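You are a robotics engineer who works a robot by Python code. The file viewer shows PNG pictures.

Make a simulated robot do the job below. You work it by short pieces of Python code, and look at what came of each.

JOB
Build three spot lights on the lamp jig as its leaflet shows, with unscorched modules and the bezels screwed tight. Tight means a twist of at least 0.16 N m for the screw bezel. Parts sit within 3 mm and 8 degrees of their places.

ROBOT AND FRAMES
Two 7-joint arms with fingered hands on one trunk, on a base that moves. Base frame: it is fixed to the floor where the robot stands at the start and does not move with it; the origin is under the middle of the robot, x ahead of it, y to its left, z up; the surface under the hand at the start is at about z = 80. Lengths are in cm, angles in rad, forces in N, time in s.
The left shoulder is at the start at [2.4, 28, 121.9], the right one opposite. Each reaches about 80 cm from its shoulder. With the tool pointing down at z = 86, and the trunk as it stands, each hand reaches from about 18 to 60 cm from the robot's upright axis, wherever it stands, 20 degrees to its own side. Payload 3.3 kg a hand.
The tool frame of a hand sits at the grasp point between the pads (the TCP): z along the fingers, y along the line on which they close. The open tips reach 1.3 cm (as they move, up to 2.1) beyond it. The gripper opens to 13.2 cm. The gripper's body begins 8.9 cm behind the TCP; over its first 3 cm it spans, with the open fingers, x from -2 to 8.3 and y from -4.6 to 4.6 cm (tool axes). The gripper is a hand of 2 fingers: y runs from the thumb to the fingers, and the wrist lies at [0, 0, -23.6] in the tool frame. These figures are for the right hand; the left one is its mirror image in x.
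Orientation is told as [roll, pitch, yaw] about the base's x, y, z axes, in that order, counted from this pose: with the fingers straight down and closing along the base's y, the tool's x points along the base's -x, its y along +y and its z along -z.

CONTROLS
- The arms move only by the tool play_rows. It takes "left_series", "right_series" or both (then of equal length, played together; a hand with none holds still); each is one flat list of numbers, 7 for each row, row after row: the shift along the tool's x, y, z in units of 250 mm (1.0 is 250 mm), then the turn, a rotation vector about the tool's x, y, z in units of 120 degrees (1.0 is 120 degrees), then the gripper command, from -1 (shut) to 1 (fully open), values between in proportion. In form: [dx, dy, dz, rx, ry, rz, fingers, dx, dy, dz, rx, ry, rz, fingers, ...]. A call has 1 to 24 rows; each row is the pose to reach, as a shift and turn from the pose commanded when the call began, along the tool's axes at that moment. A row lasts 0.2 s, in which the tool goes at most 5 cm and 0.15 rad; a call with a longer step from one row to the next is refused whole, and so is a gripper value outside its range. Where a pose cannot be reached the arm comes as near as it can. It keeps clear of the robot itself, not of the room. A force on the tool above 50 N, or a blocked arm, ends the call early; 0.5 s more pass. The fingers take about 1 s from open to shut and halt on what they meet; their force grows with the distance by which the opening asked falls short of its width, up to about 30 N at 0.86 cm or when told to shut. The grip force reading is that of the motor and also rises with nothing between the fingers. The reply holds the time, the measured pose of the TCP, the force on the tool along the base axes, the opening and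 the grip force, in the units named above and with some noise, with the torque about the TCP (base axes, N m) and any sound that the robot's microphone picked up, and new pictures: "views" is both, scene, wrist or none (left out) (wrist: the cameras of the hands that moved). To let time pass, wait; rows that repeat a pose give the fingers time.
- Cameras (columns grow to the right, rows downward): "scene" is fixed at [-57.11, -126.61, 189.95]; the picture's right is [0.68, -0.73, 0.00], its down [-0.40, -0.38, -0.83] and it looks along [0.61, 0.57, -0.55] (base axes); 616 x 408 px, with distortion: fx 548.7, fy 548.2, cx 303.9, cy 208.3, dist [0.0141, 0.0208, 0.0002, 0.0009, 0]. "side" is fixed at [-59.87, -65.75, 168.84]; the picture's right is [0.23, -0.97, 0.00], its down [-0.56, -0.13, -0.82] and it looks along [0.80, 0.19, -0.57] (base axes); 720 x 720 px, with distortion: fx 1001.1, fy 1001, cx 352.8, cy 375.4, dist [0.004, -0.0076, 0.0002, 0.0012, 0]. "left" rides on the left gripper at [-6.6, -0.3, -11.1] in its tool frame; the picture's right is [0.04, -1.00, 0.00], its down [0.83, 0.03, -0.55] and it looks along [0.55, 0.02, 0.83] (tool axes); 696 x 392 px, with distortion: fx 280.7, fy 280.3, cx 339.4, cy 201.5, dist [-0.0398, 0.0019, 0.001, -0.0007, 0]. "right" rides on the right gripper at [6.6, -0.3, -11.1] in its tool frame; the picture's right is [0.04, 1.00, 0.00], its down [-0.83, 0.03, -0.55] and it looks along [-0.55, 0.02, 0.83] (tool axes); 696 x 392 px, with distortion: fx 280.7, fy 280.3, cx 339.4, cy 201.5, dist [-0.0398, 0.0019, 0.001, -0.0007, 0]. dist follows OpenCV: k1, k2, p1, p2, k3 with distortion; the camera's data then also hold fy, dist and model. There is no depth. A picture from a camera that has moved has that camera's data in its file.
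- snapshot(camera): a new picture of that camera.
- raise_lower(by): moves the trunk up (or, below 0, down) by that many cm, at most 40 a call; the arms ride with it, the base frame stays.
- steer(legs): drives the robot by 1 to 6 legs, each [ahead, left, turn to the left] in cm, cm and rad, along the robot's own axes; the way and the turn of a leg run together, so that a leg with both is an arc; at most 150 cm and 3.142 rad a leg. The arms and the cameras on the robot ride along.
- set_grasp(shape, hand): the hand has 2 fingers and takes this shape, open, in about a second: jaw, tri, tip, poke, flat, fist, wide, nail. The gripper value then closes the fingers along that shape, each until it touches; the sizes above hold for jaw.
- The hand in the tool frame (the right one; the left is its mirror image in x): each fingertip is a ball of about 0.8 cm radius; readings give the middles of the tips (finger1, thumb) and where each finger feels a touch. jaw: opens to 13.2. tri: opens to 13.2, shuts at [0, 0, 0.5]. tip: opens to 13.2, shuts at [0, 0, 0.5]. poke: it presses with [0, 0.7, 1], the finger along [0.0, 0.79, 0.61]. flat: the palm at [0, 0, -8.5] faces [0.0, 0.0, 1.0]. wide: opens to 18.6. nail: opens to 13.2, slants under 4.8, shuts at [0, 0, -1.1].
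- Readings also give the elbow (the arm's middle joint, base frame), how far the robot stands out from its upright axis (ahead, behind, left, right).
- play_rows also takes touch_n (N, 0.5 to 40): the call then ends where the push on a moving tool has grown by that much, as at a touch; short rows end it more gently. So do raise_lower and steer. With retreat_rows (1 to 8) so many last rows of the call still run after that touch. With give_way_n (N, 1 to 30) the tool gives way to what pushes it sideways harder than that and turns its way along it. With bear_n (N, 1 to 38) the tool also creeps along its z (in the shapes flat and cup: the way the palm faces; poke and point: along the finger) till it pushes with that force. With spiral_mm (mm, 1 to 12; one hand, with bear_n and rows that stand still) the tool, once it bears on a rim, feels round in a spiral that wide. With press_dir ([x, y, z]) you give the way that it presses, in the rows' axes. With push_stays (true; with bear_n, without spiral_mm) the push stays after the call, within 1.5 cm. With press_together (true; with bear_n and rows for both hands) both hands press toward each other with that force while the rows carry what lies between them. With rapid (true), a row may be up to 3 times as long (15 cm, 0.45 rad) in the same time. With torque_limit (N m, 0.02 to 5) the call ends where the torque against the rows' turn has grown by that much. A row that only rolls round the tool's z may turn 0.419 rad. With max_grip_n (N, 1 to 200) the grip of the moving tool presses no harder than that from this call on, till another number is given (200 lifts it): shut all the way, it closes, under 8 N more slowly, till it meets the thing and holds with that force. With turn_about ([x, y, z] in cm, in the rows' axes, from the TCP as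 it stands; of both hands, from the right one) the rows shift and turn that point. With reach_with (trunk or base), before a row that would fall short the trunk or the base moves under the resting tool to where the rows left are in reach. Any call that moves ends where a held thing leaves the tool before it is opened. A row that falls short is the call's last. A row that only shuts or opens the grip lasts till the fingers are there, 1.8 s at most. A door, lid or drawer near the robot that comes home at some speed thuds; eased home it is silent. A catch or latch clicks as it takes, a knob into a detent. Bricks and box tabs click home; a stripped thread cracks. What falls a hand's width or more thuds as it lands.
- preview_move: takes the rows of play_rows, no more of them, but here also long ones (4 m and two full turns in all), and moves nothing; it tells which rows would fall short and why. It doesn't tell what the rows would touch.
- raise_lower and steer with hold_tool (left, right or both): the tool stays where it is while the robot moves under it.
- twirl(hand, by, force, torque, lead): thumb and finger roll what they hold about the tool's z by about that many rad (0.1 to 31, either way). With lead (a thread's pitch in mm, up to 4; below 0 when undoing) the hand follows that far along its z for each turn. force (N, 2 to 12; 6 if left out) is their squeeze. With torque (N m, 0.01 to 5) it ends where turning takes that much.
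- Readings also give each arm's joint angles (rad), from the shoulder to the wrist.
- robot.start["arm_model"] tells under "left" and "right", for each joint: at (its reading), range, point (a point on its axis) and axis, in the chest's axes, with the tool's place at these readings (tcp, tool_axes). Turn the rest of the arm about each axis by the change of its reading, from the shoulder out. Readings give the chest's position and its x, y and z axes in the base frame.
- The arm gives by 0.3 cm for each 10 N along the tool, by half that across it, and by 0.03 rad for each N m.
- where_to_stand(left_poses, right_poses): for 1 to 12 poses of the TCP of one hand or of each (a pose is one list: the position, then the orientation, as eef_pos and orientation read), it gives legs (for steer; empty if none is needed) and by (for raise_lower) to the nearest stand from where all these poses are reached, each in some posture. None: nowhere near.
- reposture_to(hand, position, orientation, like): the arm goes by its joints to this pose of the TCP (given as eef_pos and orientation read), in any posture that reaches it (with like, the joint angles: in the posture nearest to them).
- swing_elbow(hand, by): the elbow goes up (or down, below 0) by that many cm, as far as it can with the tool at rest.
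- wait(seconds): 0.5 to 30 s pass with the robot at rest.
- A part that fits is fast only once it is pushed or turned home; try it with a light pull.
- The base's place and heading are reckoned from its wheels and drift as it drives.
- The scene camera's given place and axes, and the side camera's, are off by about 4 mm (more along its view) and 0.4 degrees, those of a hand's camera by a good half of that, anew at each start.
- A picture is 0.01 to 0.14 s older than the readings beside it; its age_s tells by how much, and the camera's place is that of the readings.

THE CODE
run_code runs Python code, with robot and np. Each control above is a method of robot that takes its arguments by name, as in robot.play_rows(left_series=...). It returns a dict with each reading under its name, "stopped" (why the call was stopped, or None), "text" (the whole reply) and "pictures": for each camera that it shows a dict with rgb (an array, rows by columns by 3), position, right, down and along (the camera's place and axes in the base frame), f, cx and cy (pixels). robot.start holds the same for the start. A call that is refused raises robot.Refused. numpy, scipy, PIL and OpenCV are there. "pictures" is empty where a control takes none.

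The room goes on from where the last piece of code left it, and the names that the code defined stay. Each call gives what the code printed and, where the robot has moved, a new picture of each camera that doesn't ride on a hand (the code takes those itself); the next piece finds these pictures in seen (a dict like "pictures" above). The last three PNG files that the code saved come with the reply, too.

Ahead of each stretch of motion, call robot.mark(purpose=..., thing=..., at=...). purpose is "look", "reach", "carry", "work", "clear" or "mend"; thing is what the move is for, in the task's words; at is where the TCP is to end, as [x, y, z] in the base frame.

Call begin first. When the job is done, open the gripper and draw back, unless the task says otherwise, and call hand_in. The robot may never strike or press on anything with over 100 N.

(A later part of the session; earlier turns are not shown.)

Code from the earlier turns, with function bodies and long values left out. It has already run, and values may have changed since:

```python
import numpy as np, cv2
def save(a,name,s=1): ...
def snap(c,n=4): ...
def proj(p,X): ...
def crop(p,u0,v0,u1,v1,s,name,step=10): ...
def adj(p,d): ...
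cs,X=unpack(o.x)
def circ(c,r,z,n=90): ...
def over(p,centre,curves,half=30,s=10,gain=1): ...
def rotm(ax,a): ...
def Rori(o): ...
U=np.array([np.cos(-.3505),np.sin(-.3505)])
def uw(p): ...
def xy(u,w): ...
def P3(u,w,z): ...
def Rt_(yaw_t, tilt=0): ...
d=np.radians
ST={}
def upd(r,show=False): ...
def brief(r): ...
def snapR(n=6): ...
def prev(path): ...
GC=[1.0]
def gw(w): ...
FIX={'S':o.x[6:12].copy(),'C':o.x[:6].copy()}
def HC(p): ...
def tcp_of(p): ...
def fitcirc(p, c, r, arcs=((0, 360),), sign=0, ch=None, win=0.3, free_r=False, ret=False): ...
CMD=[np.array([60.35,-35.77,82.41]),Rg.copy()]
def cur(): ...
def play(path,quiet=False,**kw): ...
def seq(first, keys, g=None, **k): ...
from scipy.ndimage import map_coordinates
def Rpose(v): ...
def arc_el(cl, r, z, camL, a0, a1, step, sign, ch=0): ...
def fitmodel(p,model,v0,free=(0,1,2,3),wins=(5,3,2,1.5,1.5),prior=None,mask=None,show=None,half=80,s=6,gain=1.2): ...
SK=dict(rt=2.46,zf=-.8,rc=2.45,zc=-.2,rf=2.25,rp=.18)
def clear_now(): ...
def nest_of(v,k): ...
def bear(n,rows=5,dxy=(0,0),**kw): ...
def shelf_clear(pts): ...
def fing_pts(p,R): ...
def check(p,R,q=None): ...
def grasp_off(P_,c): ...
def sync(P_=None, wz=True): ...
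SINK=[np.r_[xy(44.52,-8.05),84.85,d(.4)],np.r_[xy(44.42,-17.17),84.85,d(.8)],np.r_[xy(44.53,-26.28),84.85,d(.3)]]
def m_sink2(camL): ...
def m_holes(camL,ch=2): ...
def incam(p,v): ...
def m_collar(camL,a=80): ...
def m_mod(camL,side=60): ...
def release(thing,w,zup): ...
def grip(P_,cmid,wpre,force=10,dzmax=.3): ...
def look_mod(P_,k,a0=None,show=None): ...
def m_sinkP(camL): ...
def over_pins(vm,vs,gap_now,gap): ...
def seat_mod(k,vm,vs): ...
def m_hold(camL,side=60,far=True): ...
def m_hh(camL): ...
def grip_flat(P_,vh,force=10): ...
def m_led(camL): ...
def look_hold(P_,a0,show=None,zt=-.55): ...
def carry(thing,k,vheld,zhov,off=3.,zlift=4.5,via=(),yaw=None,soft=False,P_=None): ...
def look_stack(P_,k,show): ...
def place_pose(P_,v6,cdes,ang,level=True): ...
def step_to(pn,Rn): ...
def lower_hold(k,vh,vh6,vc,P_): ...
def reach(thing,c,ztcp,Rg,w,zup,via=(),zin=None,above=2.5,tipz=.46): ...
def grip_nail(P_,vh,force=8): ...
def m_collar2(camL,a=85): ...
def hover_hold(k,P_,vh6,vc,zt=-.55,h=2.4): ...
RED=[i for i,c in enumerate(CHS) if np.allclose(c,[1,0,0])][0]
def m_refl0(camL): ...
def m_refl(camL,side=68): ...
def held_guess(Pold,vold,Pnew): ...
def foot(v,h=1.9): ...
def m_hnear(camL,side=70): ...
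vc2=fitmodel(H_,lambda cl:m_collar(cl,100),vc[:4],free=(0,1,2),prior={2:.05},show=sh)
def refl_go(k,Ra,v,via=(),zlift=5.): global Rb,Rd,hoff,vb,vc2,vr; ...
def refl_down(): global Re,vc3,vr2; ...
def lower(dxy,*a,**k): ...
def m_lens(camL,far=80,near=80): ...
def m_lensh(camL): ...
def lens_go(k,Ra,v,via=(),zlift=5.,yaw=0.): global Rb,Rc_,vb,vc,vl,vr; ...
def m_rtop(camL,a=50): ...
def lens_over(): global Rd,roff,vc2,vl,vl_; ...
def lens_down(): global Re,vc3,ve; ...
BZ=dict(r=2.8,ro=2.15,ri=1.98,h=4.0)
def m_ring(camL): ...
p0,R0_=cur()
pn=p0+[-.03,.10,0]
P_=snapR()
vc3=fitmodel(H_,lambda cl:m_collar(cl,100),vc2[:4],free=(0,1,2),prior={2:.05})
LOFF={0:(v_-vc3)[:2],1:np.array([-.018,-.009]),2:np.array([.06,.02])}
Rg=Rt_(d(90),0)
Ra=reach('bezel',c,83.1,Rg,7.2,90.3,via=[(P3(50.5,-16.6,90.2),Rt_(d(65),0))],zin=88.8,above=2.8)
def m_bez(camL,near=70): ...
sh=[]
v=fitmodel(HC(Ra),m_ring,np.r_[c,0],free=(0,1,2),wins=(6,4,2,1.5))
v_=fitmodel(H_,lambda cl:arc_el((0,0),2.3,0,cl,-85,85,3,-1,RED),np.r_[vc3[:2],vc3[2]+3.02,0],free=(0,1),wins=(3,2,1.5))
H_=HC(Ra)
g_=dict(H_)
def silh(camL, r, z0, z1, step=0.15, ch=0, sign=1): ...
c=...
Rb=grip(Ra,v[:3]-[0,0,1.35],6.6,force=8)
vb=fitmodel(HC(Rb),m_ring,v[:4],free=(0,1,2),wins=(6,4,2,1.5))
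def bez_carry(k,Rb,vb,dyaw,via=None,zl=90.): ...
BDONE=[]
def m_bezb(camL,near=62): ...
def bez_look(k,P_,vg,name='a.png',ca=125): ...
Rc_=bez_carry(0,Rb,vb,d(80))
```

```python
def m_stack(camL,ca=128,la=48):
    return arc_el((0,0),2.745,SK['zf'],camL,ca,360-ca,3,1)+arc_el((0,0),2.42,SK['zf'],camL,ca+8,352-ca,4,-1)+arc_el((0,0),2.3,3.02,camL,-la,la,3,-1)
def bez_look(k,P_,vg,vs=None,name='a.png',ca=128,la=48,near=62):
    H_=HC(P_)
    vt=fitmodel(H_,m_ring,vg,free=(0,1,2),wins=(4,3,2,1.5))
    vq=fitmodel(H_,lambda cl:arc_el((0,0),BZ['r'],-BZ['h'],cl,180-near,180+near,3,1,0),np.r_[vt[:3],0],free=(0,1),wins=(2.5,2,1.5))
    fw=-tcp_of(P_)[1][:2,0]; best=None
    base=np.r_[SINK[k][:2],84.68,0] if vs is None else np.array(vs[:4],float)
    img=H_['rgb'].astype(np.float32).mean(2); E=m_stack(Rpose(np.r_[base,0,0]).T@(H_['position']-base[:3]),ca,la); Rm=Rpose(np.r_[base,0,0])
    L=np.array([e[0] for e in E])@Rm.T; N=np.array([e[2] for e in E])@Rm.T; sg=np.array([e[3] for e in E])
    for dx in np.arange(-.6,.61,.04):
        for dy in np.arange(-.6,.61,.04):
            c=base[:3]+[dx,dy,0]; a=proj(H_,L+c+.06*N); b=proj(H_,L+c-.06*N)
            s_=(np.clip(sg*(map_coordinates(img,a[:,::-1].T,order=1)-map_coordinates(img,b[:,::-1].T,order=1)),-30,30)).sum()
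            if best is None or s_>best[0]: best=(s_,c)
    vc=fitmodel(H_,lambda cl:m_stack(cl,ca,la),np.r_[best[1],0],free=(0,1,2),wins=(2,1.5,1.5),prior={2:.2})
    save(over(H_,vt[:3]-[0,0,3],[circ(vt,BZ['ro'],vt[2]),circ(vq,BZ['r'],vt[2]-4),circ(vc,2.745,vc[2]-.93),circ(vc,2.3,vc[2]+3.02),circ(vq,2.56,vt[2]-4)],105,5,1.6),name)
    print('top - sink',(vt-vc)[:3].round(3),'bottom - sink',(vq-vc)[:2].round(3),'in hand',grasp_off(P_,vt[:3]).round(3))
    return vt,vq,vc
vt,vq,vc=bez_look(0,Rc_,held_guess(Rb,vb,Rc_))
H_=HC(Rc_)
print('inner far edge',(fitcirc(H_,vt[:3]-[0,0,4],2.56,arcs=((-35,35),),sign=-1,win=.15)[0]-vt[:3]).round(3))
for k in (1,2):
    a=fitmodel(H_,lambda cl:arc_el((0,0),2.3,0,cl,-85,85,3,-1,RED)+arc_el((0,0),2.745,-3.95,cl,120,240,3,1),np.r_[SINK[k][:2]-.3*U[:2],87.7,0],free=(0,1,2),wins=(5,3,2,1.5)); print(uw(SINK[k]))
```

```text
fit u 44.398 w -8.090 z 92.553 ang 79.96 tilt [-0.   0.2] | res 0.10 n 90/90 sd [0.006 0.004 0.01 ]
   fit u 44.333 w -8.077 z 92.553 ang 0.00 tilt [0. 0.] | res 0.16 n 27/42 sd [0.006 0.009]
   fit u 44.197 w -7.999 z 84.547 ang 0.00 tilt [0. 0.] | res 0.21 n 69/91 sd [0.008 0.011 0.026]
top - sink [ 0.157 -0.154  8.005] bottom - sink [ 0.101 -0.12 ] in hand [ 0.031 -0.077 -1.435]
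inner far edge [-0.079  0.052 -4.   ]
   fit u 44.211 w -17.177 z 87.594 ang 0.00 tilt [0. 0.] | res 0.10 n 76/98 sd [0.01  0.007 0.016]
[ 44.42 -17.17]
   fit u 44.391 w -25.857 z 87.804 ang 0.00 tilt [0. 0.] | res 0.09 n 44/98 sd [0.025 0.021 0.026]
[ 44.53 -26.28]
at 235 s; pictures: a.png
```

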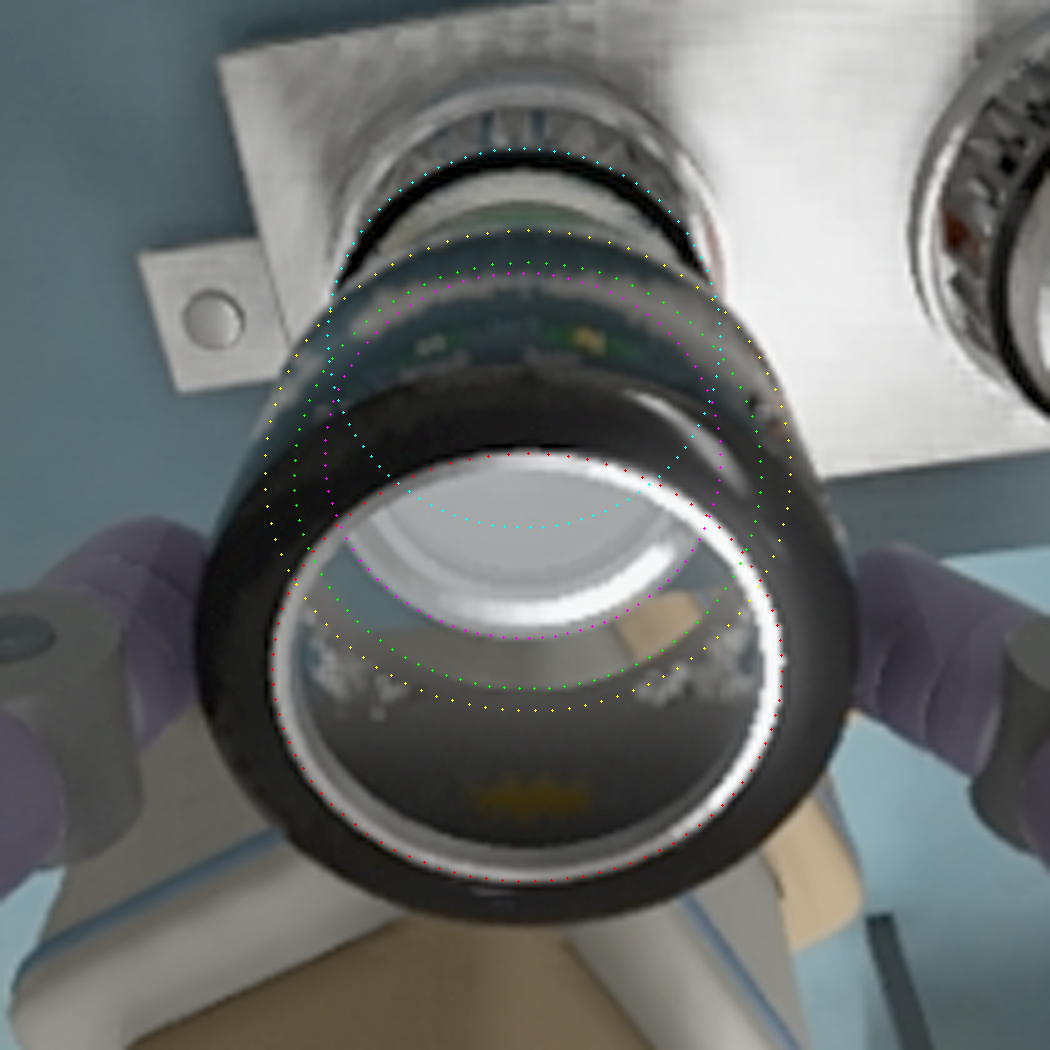

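```python
def bez_down(e,gap,end=3.75):
    assert np.linalg.norm(e)<.45 and .2<gap<1.5
    p0,R0_=cur(); dxy=np.r_[-e,0]; zs=[(gap-.3)*.5,gap-.3]+list(gap+np.array([-.15,0,.15,.35,.65,1.0,1.4,1.8,2.2,2.5,2.75]))+list(gap+np.arange(2.92,end+.01,.14))
    path=[(p0+dxy*(.8 if i==0 else 1)-[0,0,z],R0_,-1) for i,z in enumerate(zs)]
    return play(path,touch_n=3.)
r=bez_down((vq-vc)[:2],vt[2]-vc[2]-7.02)
Rd=snapR(); H_=HC(Rd)
vt2=fitmodel(H_,m_ring,held_guess(Rc_,vt,Rd),free=(0,1,2,4,5),wins=(4,3,2,1.5)); print(grasp_off(Rd,vt2[:3]),'top over sink',vt2[2]-vc[2])
save(over(H_,vt2[:3]-[0,0,2],[circ(vt2,BZ['ro'],vt2[2]),circ(vt2,BZ['r'],vt2[2]-4),circ(vc,2.745,vc[2]-.93),circ(vc,2.3,vc[2]+3.02)],105,5,1.6),'a.png')
Sn=adj(snap('side',8),FIX['S']); crop(Sn,175,385,365,525,6,'c.png',0)
```

```text
>> ['right_touch: [[0.01, 2.92, 0.52], [0.04, -2.92, 0.47]]', "stopped in row 17 (right hand): the force on the tool changed by as much as was asked; the commanded pose now lies on the row's line, as far along as the tool got"]
t 239.1 stop stopped in row 17 (right hand): the force on the tool changed by as much as was asked; the commanded pose now lies on the row's line, as far along as the tool got p [38.88, -22.78, 87.48] o [-0.001, -0.004, 2.61] F [0.1, 0.1, 1.3] T [0.0, 0.01, -0.05] w 5.3 gf 8.3 
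  q [1.829, 0.546, -2.051, 2.175, -1.164, -0.03, -0.986] tips [[0.02, 3.42, 0.48], [-0.03, -3.49, 0.51]]
  off [0. 0. 0.] [-0.  0.  0.]
   fit u 44.323 w -7.894 z 88.508 ang 79.87 tilt [ 0.2 -0.4] | res 0.10 n 90/90 sd [0.009 0.006 0.016 0.004 0.004]
[ 0.02738818 -0.06039653 -1.47524703] top over sink 3.9603758282837163
at 239 s; pictures: scene, side, a.png, c.png
```

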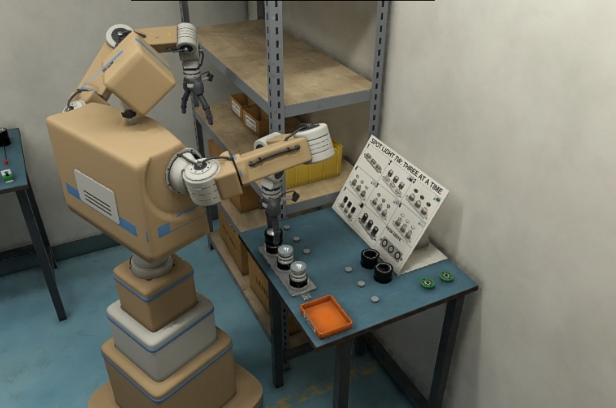

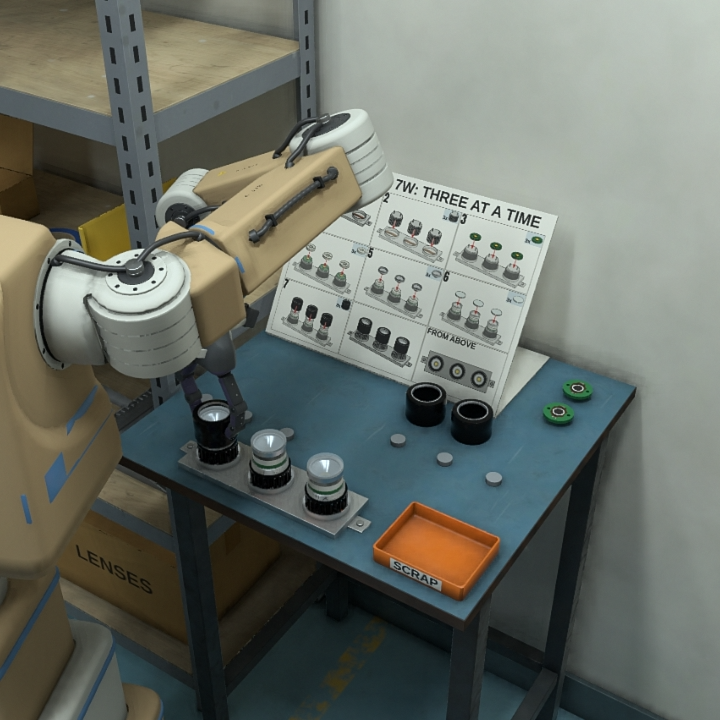

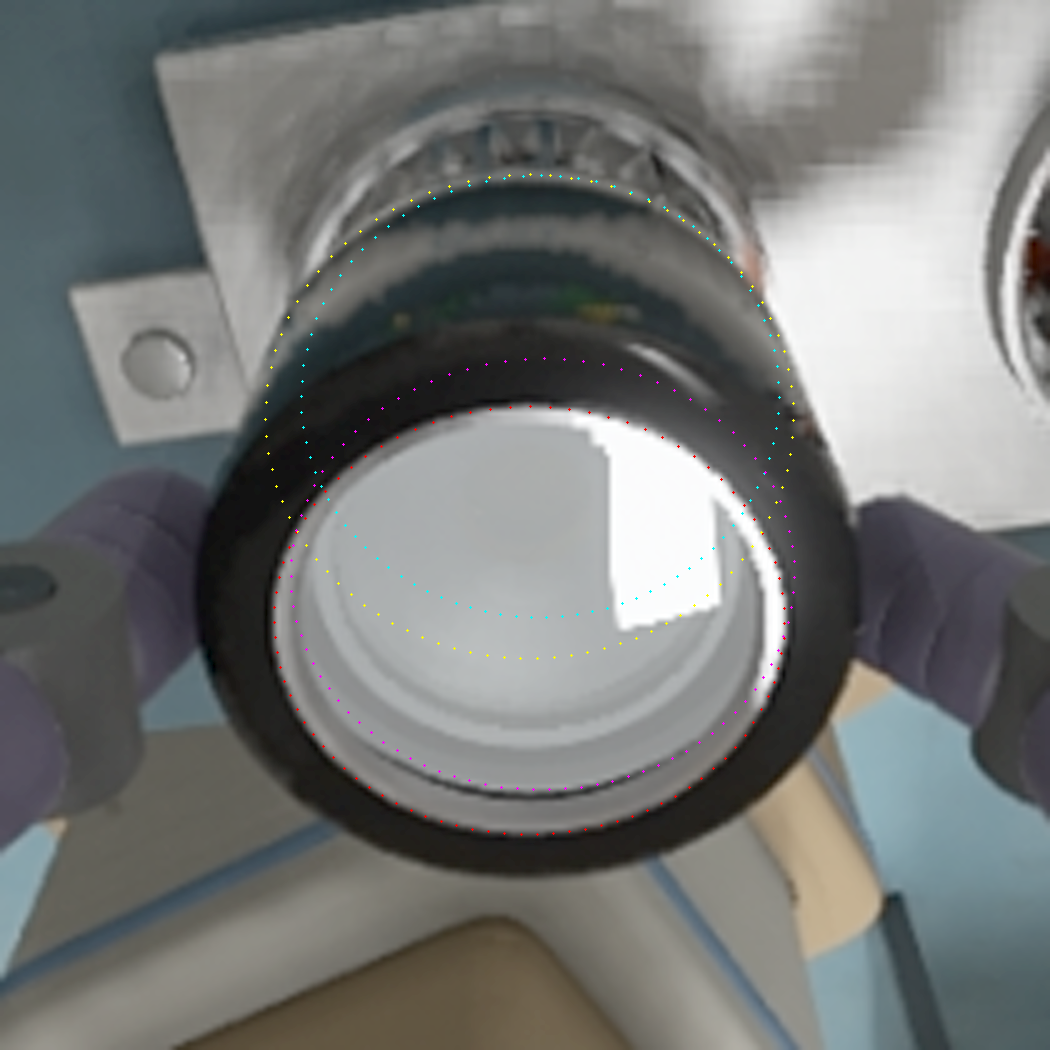

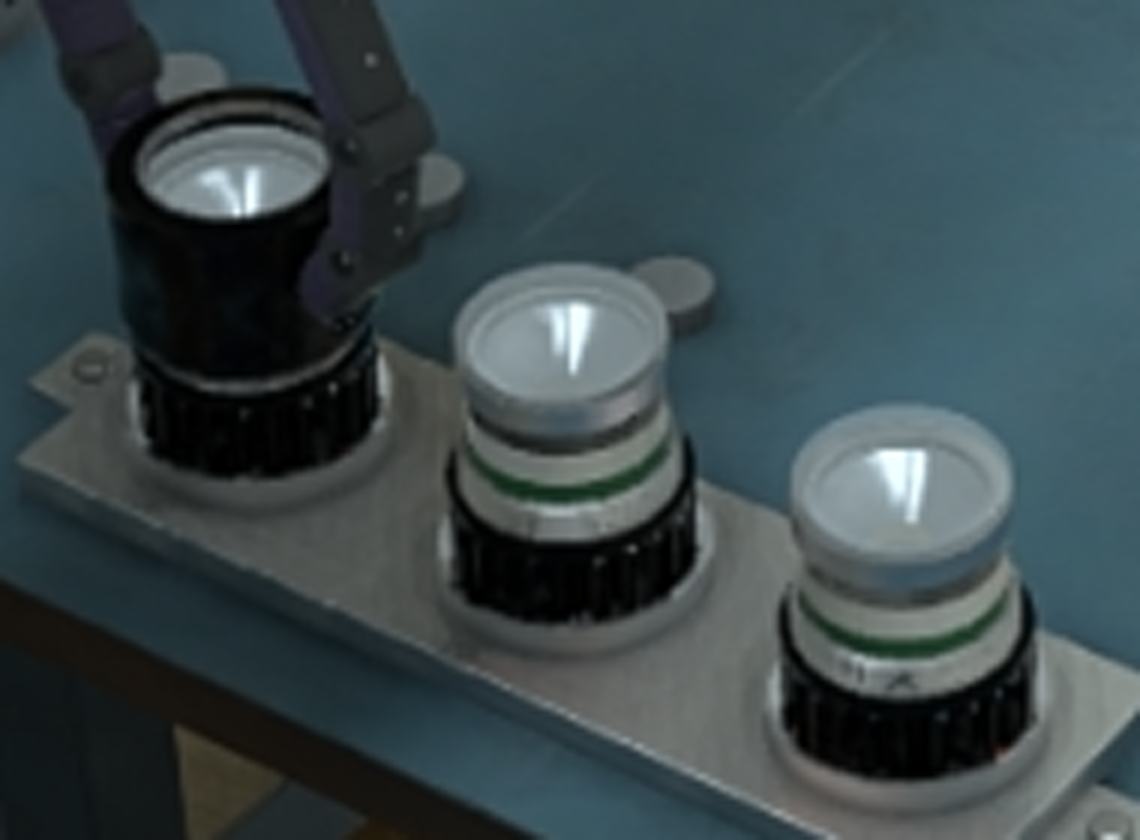

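```python
def ramp(total,step,ease=2):
    n=max(1,int(np.ceil(abs(total)/step+(ease*.5 if abs(total)>step else 0)))); w=np.minimum(1,np.minimum(np.arange(1,n+1),np.arange(n,0,-1))/max(1,ease)); a=np.cumsum(w)/w.sum()*total
    if abs(np.diff(np.r_[0,a])).max()>step*1.001: return ramp(total,step*.96,ease)
    return a
def rawplay(rows,**kw):
    r=upd(robot.play_rows(right_series=[float(x) for row in rows for x in row],**kw)); GC[0]=rows[-1][6]
    CMD[0]=np.array(r['right_eef_pos'],float); CMD[1]=Rori(r['right_orientation'])
    extra=[l for l in r['text'].split('\n') if not l.startswith(('left_','right_eef','right_ori','right_force','right_torque','right_grip_w','right_grasp','right_shape','right_joint','right_elbow','right_fingertips','trunk','robot x','stands','chest','clock'))]
    print('  >>',extra); brief(r); return r
U120=2*np.pi/3
def screw(angles,tl,bn=3.,**kw):
    return rawplay([[0,0,0,0,0,a/U120,-1] for a in angles],bear_n=bn,torque_limit=tl,**kw)
def room(): return ST["right joints allow a turn about the tool's z of"]
def bez_z(P_,vg):
    v=fitmodel(HC(P_),m_ring,vg,free=(0,1,2,4,5),wins=(5,3,2,1.5)); print('  in hand',grasp_off(P_,v[:3]).round(3)); return v
print(room()); p0,_=cur(); robot.mark(purpose='work',thing='bezel',at=[float(p0[0]),float(p0[1]),float(p0[2]-.5)])
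j0=ST['right_joint angles'][6]; z0=ST['right_eef_pos'][2]
a=ramp(room()[0]-.12,.26); print(a.round(2))
r=screw(a,.13)
Re=snapR(); vt3=bez_z(Re,np.r_[vt2[:3],0]); print('turned',ST['right_joint angles'][6]-j0,'sank',z0-ST['right_eef_pos'][2],vt2[2]-vt3[2])
save(Re['rgb'],'a.png',2); Sn=adj(snap('side',8),FIX['S']); crop(Sn,175,385,365,525,6,'c.png',0)
```

```text
[4.014, -1.92]
[0.13 0.39 0.65 0.91 1.17 1.43 1.69 1.95 2.21 2.47 2.73 2.99 3.24 3.5
 3.76 3.89]
  >> ['right_touch: [[-0.03, 2.86, 0.53], [-0.05, -2.91, 0.39]]', "right joints allow a turn about the tool's z of: [0.0, -5.934]"]
t 242.7 stop None p [38.8, -22.93, 87.45] o [-0.004, -0.002, -1.284] F [1.2, 0.2, 1.2] T [0.03, -0.06, 0.06] w 5.33 gf 7.8 
  q [1.623, 0.607, -1.761, 2.161, -1.414, -0.075, 2.875] tips [[0.02, 3.42, 0.48], [0.02, -3.51, 0.38]]
   fit u 44.231 w -8.087 z 88.434 ang 0.00 tilt [-1.4 -1.2] | res 0.09 n 90/90 sd [0.004 0.009 0.016 0.004 0.004]
  in hand [ 0.058 -0.11  -1.485]
turned 3.8609999999999998 sank 0.030000000000001137 0.07338283338992824
at 243 s; pictures: scene, side, a.png, c.png
```

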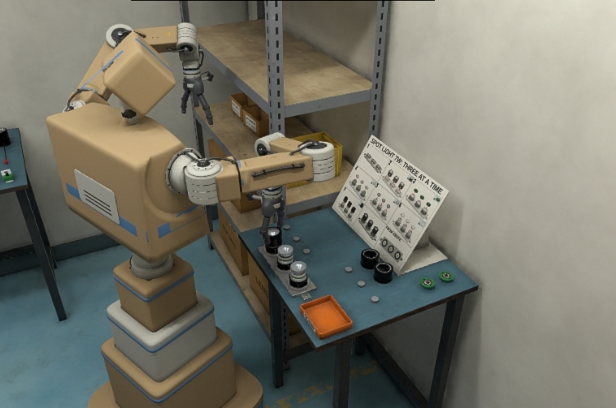

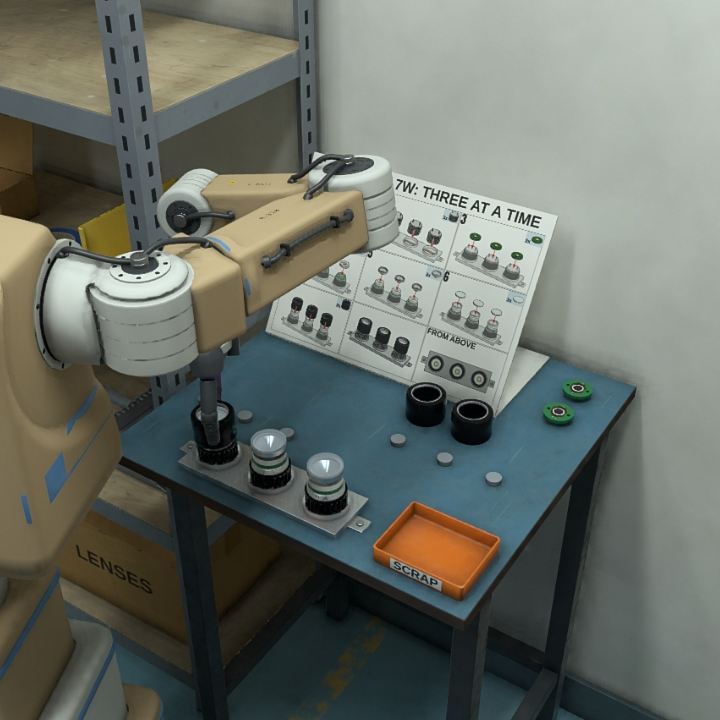

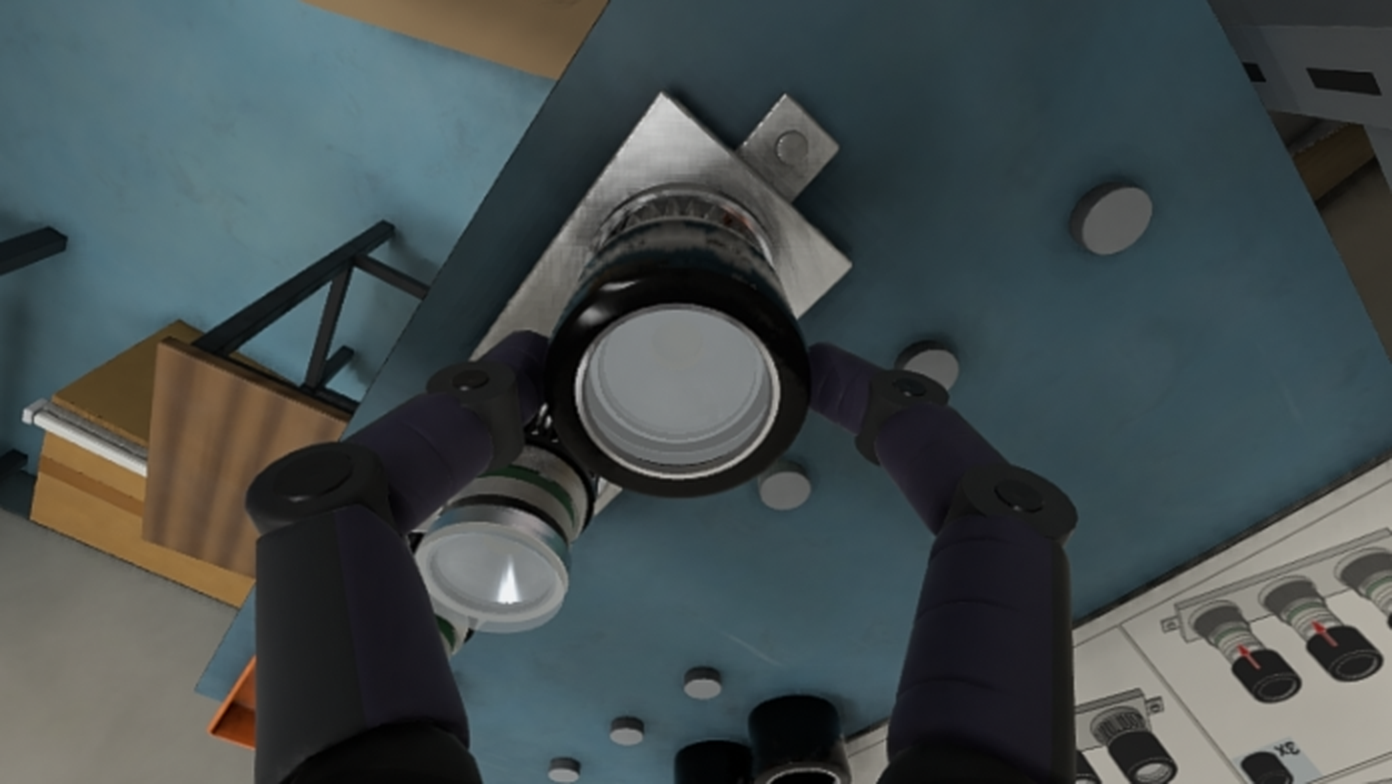

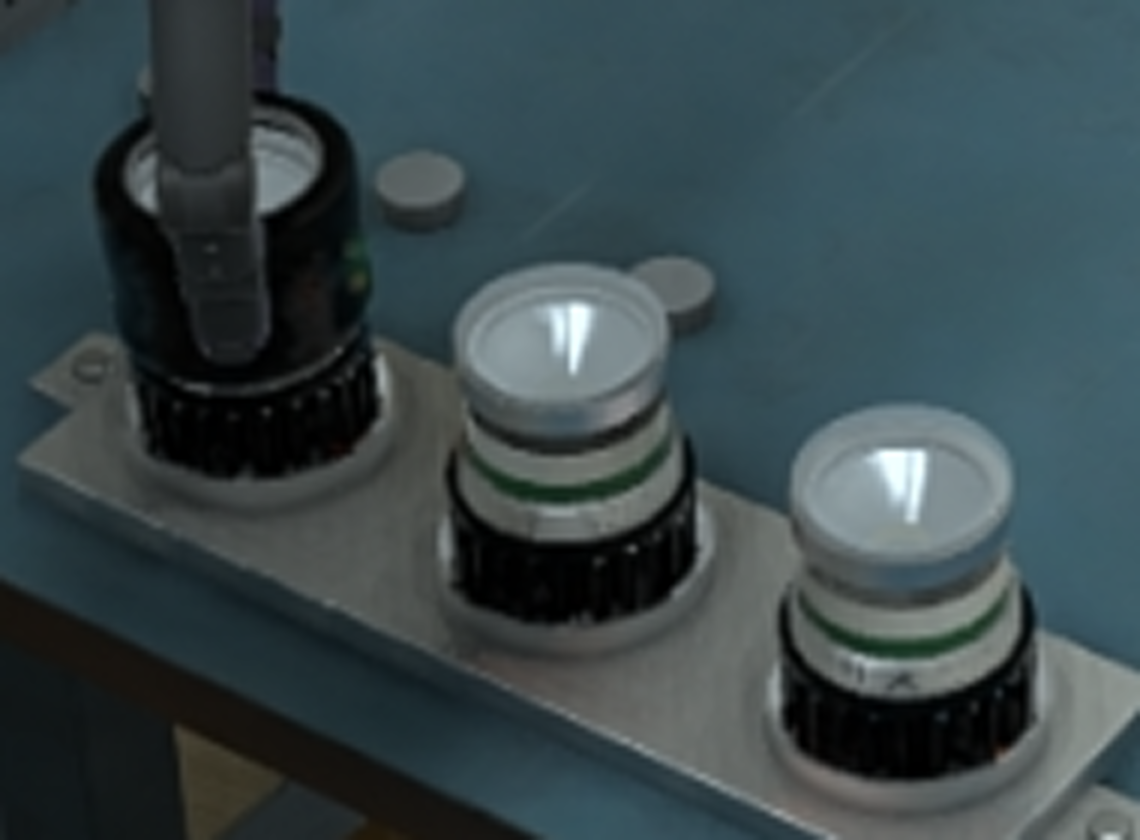

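```python
def rewind(j7to,dxy=(0,0),dz=0.,w=6.8):
    tot=j7to-ST['right_joint angles'][6]; a=ramp(tot,.41); Rm=CMD[1]
    dl=Rm.T@np.r_[dxy,dz]/25; g=gw(w)
    rows=[[0,0,0,0,0,0,g]]+([[*dl,0,0,0,g]] if np.linalg.norm(dl)>0 else [])+[[*dl,0,0,x/U120,g] for x in a]
    return rawplay(rows)
r=rewind(-2.55)
Rf=snapR(); vf=bez_z(Rf,np.r_[SINK[0][:2],88.43,0]); save(Rf['rgb'],'a.png',2)
Sn=adj(snap('side',8),FIX['S']); crop(Sn,175,385,365,525,6,'c.png',0)
```

```text
>> ["right joints allow a turn about the tool's z of: [5.585, -0.524]"]
t 247.0 stop None p [38.75, -22.89, 87.52] o [0.001, -0.008, -2.138] F [0.1, -0.1, -0.7] T [-0.01, 0.0, 0.0] w 6.75 gf 0.1 
  q [1.887, 0.52, -2.126, 2.182, -1.101, -0.014, -2.512] tips [[-0.03, 4.23, 0.48], [0.03, -4.16, 0.4]]
   fit u 44.212 w -8.582 z 87.676 ang 0.00 tilt [-6.3 -1.2] | res 0.29 n 41/90 sd [0.009 0.016 0.029 0.012 0.017]
  in hand [-0.478  0.023 -0.778]
at 247 s; pictures: scene, side, a.png, c.png
```

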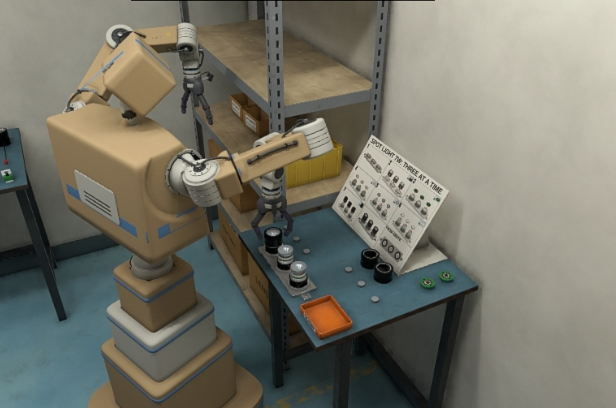

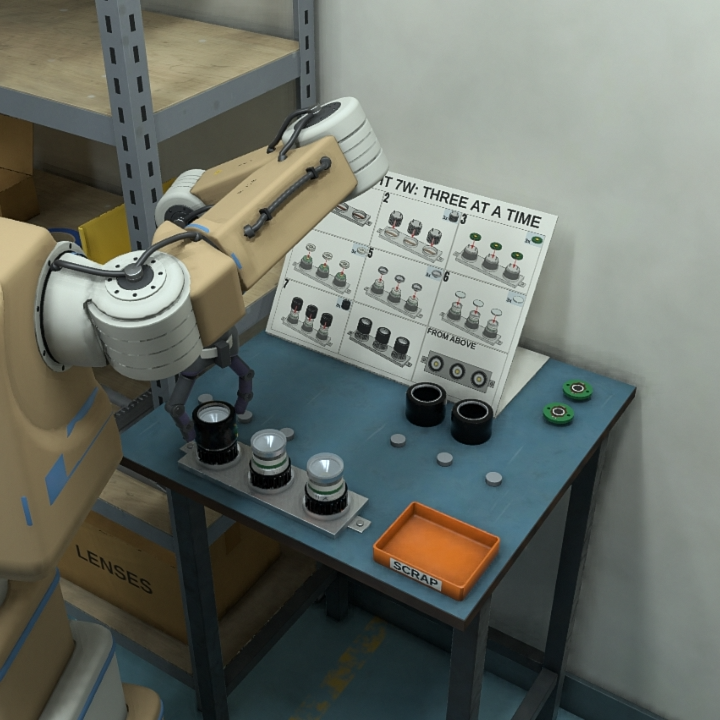

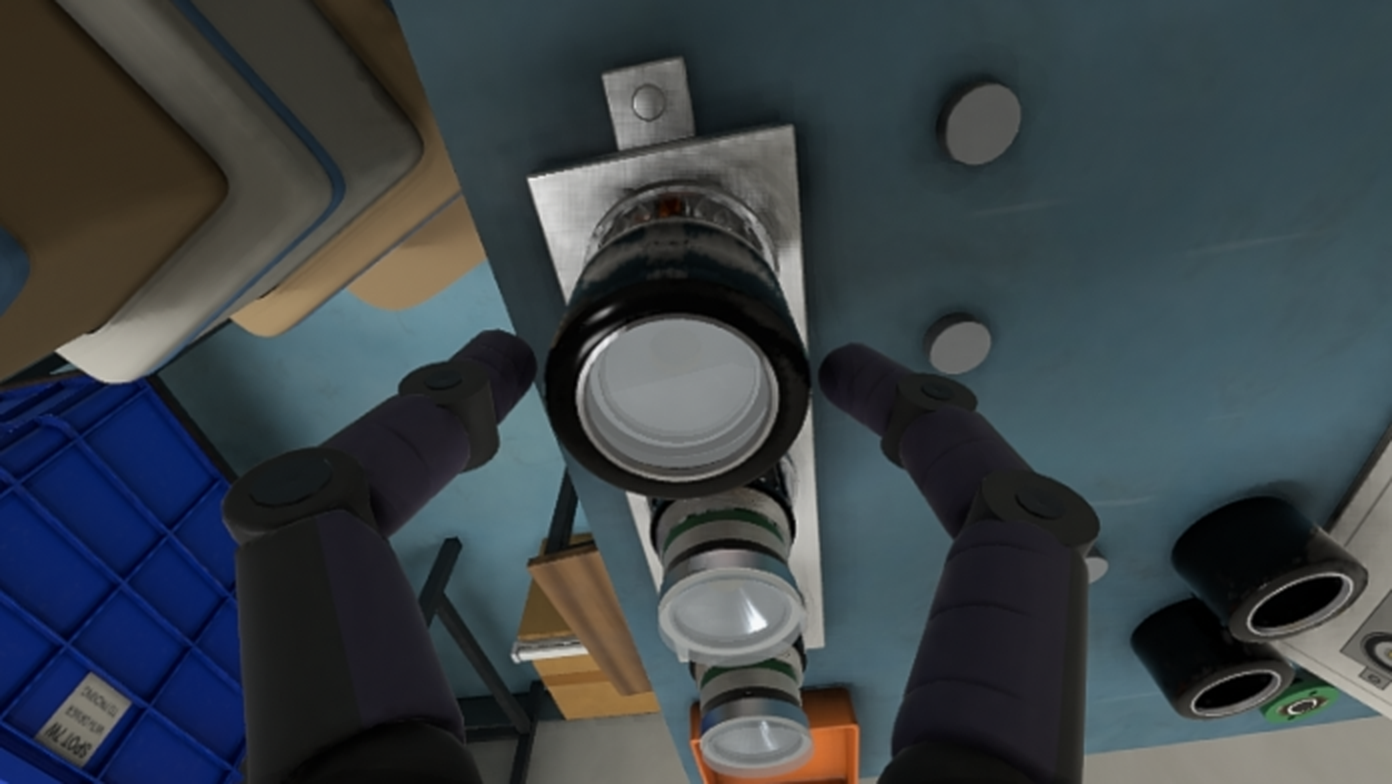

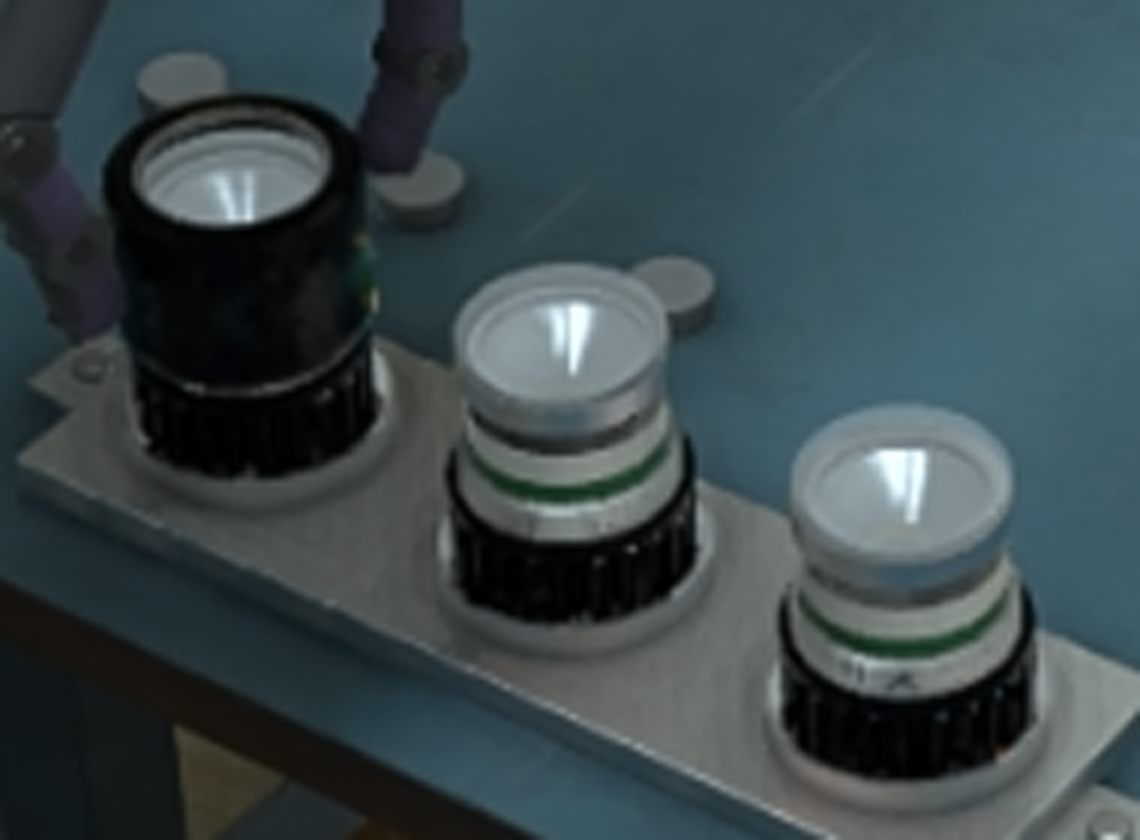

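```python
def ring_find(P_,vg,rng=.6,dzs=(-.3,-.15,0,.15,.3),name=None,free=(0,1,2)):
    H_=HC(P_); img=H_['rgb'].astype(np.float32).mean(2); t=np.radians(np.arange(0,360,6.)); N=np.c_[np.cos(t),np.sin(t),0*t]; best=None
    g=np.arange(-rng,rng+.01,.05); D=np.array([[x,y,z] for x in g for y in g for z in dzs])
    f=lambda r:map_coordinates(img,proj(H_,(np.array(vg[:3])+D)[:,None,:]+r*N[None])[...,::-1].transpose(2,0,1),order=1)
    sc=np.clip(np.log((f(BZ['ro']-.07)+5)/(f(BZ['ro']+.07)+5)),-1,1).sum(1); c=np.array(vg[:3])+D[sc.argmax()]; sh=[]
    v=fitmodel(H_,m_ring,np.r_[c,0],free=free,wins=(2,1.5,1.5),show=sh,s=5); print('  in hand',grasp_off(P_,v[:3]).round(3))
    if name: save(sh[0],name)
    return v
def nb_ref(P_,k,z=87.7):
    return fitmodel(HC(P_),lambda cl:arc_el((0,0),2.3,0,cl,-85,85,3,-1,RED)+arc_el((0,0),2.745,-3.95,cl,140,220,3,1),np.r_[SINK[k][:2],z,0],free=(0,1,2),wins=(5,3,2,1.5))
vf=ring_find(Rf,np.r_[SINK[0][:2],88.35],name='a.png',free=(0,1,2,4,5)); print(tcp_of(Rf)[0],ST['right_eef_pos'])
vf=ring_find(Rf,np.r_[SINK[0][:2],88.35])
Sn=adj(snap('side',16),FIX['S'])
ims=[over(Sn,np.r_[SINK[0][:2],86],[circ(SINK[0],2.1,z,30),circ(SINK[0],2.88,z-4,40),circ(SINK[0],2.745,83.77,40)],32,14,2.) for z in (88.35,)]
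save(np.hstack(ims),'b.png')
```

```text
fit u 44.171 w -8.211 z 88.342 ang 0.00 tilt [0.  0.2] | res 0.09 n 90/90 sd [0.006 0.009 0.016 0.004 0.004]
  in hand [-0.128 -0.096 -1.446]
[ 38.81326919 -22.82744684  87.35591531] [38.75, -22.89, 87.52]
   fit u 44.169 w -8.213 z 88.341 ang 0.00 tilt [0. 0.] | res 0.10 n 90/90 sd [0.004 0.006 0.01 ]
  in hand [-0.13  -0.098 -1.444]
at 247 s; pictures: a.png, b.png
```

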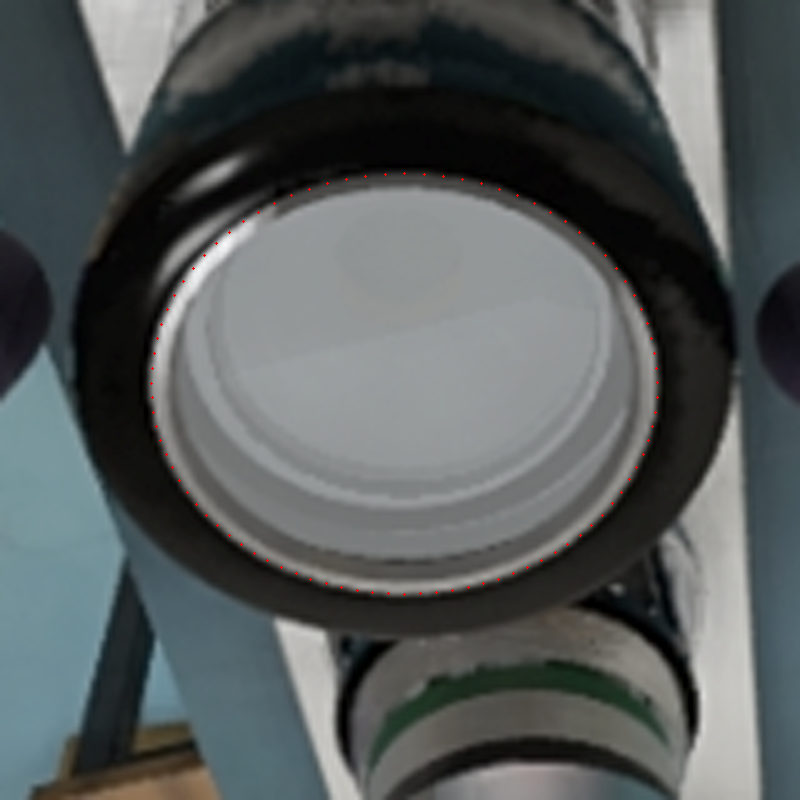

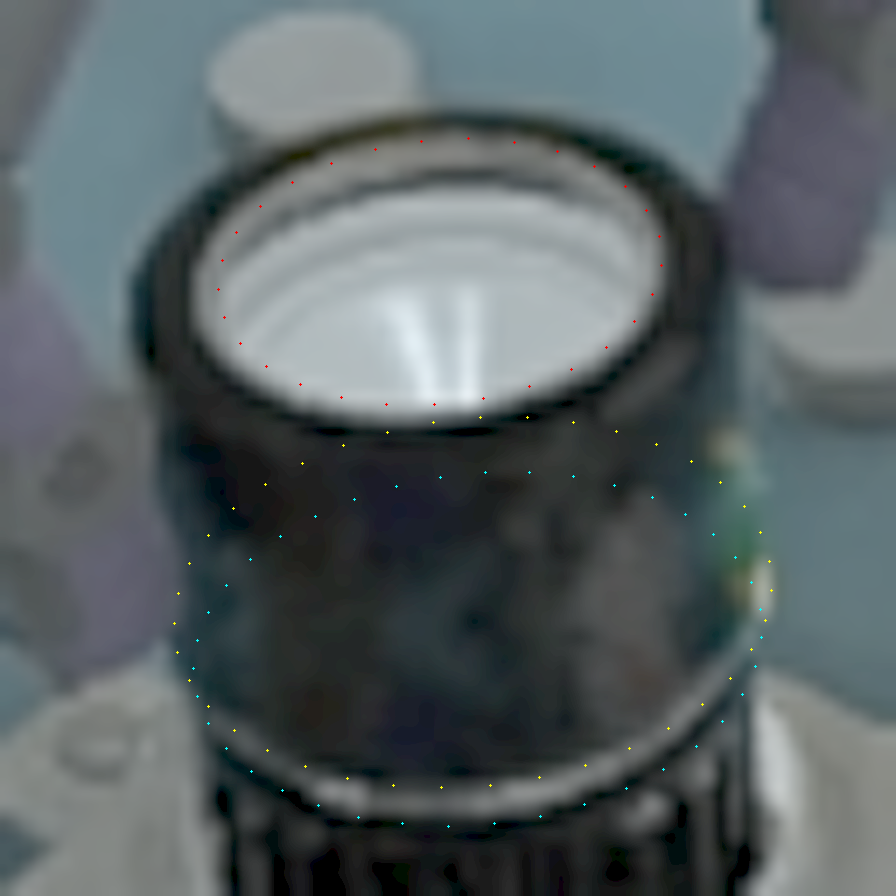

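```python
def regrip(off,force=5.5,dz=0.):
    dl=np.r_[off[0]-.03,off[1]+.05,dz]; assert np.linalg.norm(dl)<.6
    rows=([[*(dl/25),0,0,0,GC[0]]] if np.linalg.norm(dl)>.07 else []); dl=dl if rows else 0*dl
    return rawplay(rows+[[*(dl/25),0,0,0,-1]],max_grip_n=force)
r=regrip(grasp_off(Rf,vf[:3]))
j0=ST['right_joint angles'][6]; z0=ST['right_eef_pos'][2]
a=ramp(2.55-j0,.29)
r=screw(a,.13)
Re=snapR(); vt3=ring_find(Re,np.r_[SINK[0][:2],88.2],name='a.png',free=(0,1,2,4,5)); print('turned',ST['right_joint angles'][6]-j0,'sank',z0-ST['right_eef_pos'][2],vf[2]-vt3[2])
Sn=adj(snap('side',16),FIX['S']); save(over(Sn,np.r_[SINK[0][:2],86],[circ(SINK[0],2.1,88.35,30),circ(SINK[0],2.88,84.35,40),circ(SINK[0],2.745,83.77,40)],32,14,2.),'b.png')
```

```text
>> ['right_touch: [[0.06, 2.95, 0.52], [-0.07, -2.9, 0.48]]', "right joints allow a turn about the tool's z of: [5.585, -0.524]"]
t 248.5 stop None p [38.6, -23.04, 87.46] o [-0.002, -0.005, -2.142] F [0.6, -0.8, 0.6] T [0.0, -0.01, -0.02] w 5.34 gf 5.7 
  q [1.888, 0.524, -2.126, 2.189, -1.101, -0.014, -2.505] tips [[-0.02, 3.56, 0.52], [-0.03, -3.54, 0.47]]
  >> ['right_touch: [[-0.03, 2.91, 0.48], [-0.01, -2.86, 0.45]]', "right joints allow a turn about the tool's z of: [0.524, -5.411]"]
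t 252.8 stop None p [38.85, -23.12, 87.32] o [-0.001, -0.002, -0.918] F [2.1, -1.0, 3.3] T [0.01, -0.05, 0.02] w 5.41 gf 5.3 
  q [1.625, 0.611, -1.758, 2.169, -1.419, -0.077, 2.517] tips [[-0.02, 3.56, 0.52], [-0.03, -3.54, 0.47]]
   fit u 44.176 w -8.200 z 88.387 ang 0.00 tilt [-0.4 -1.6] | res 0.09 n 90/90 sd [0.006 0.007 0.016 0.004 0.004]
  in hand [ 0.03  -0.065 -1.502]
turned 5.022 sank 0.14000000000000057 -0.046097273752366164
at 253 s; pictures: scene, side, a.png, b.png
```

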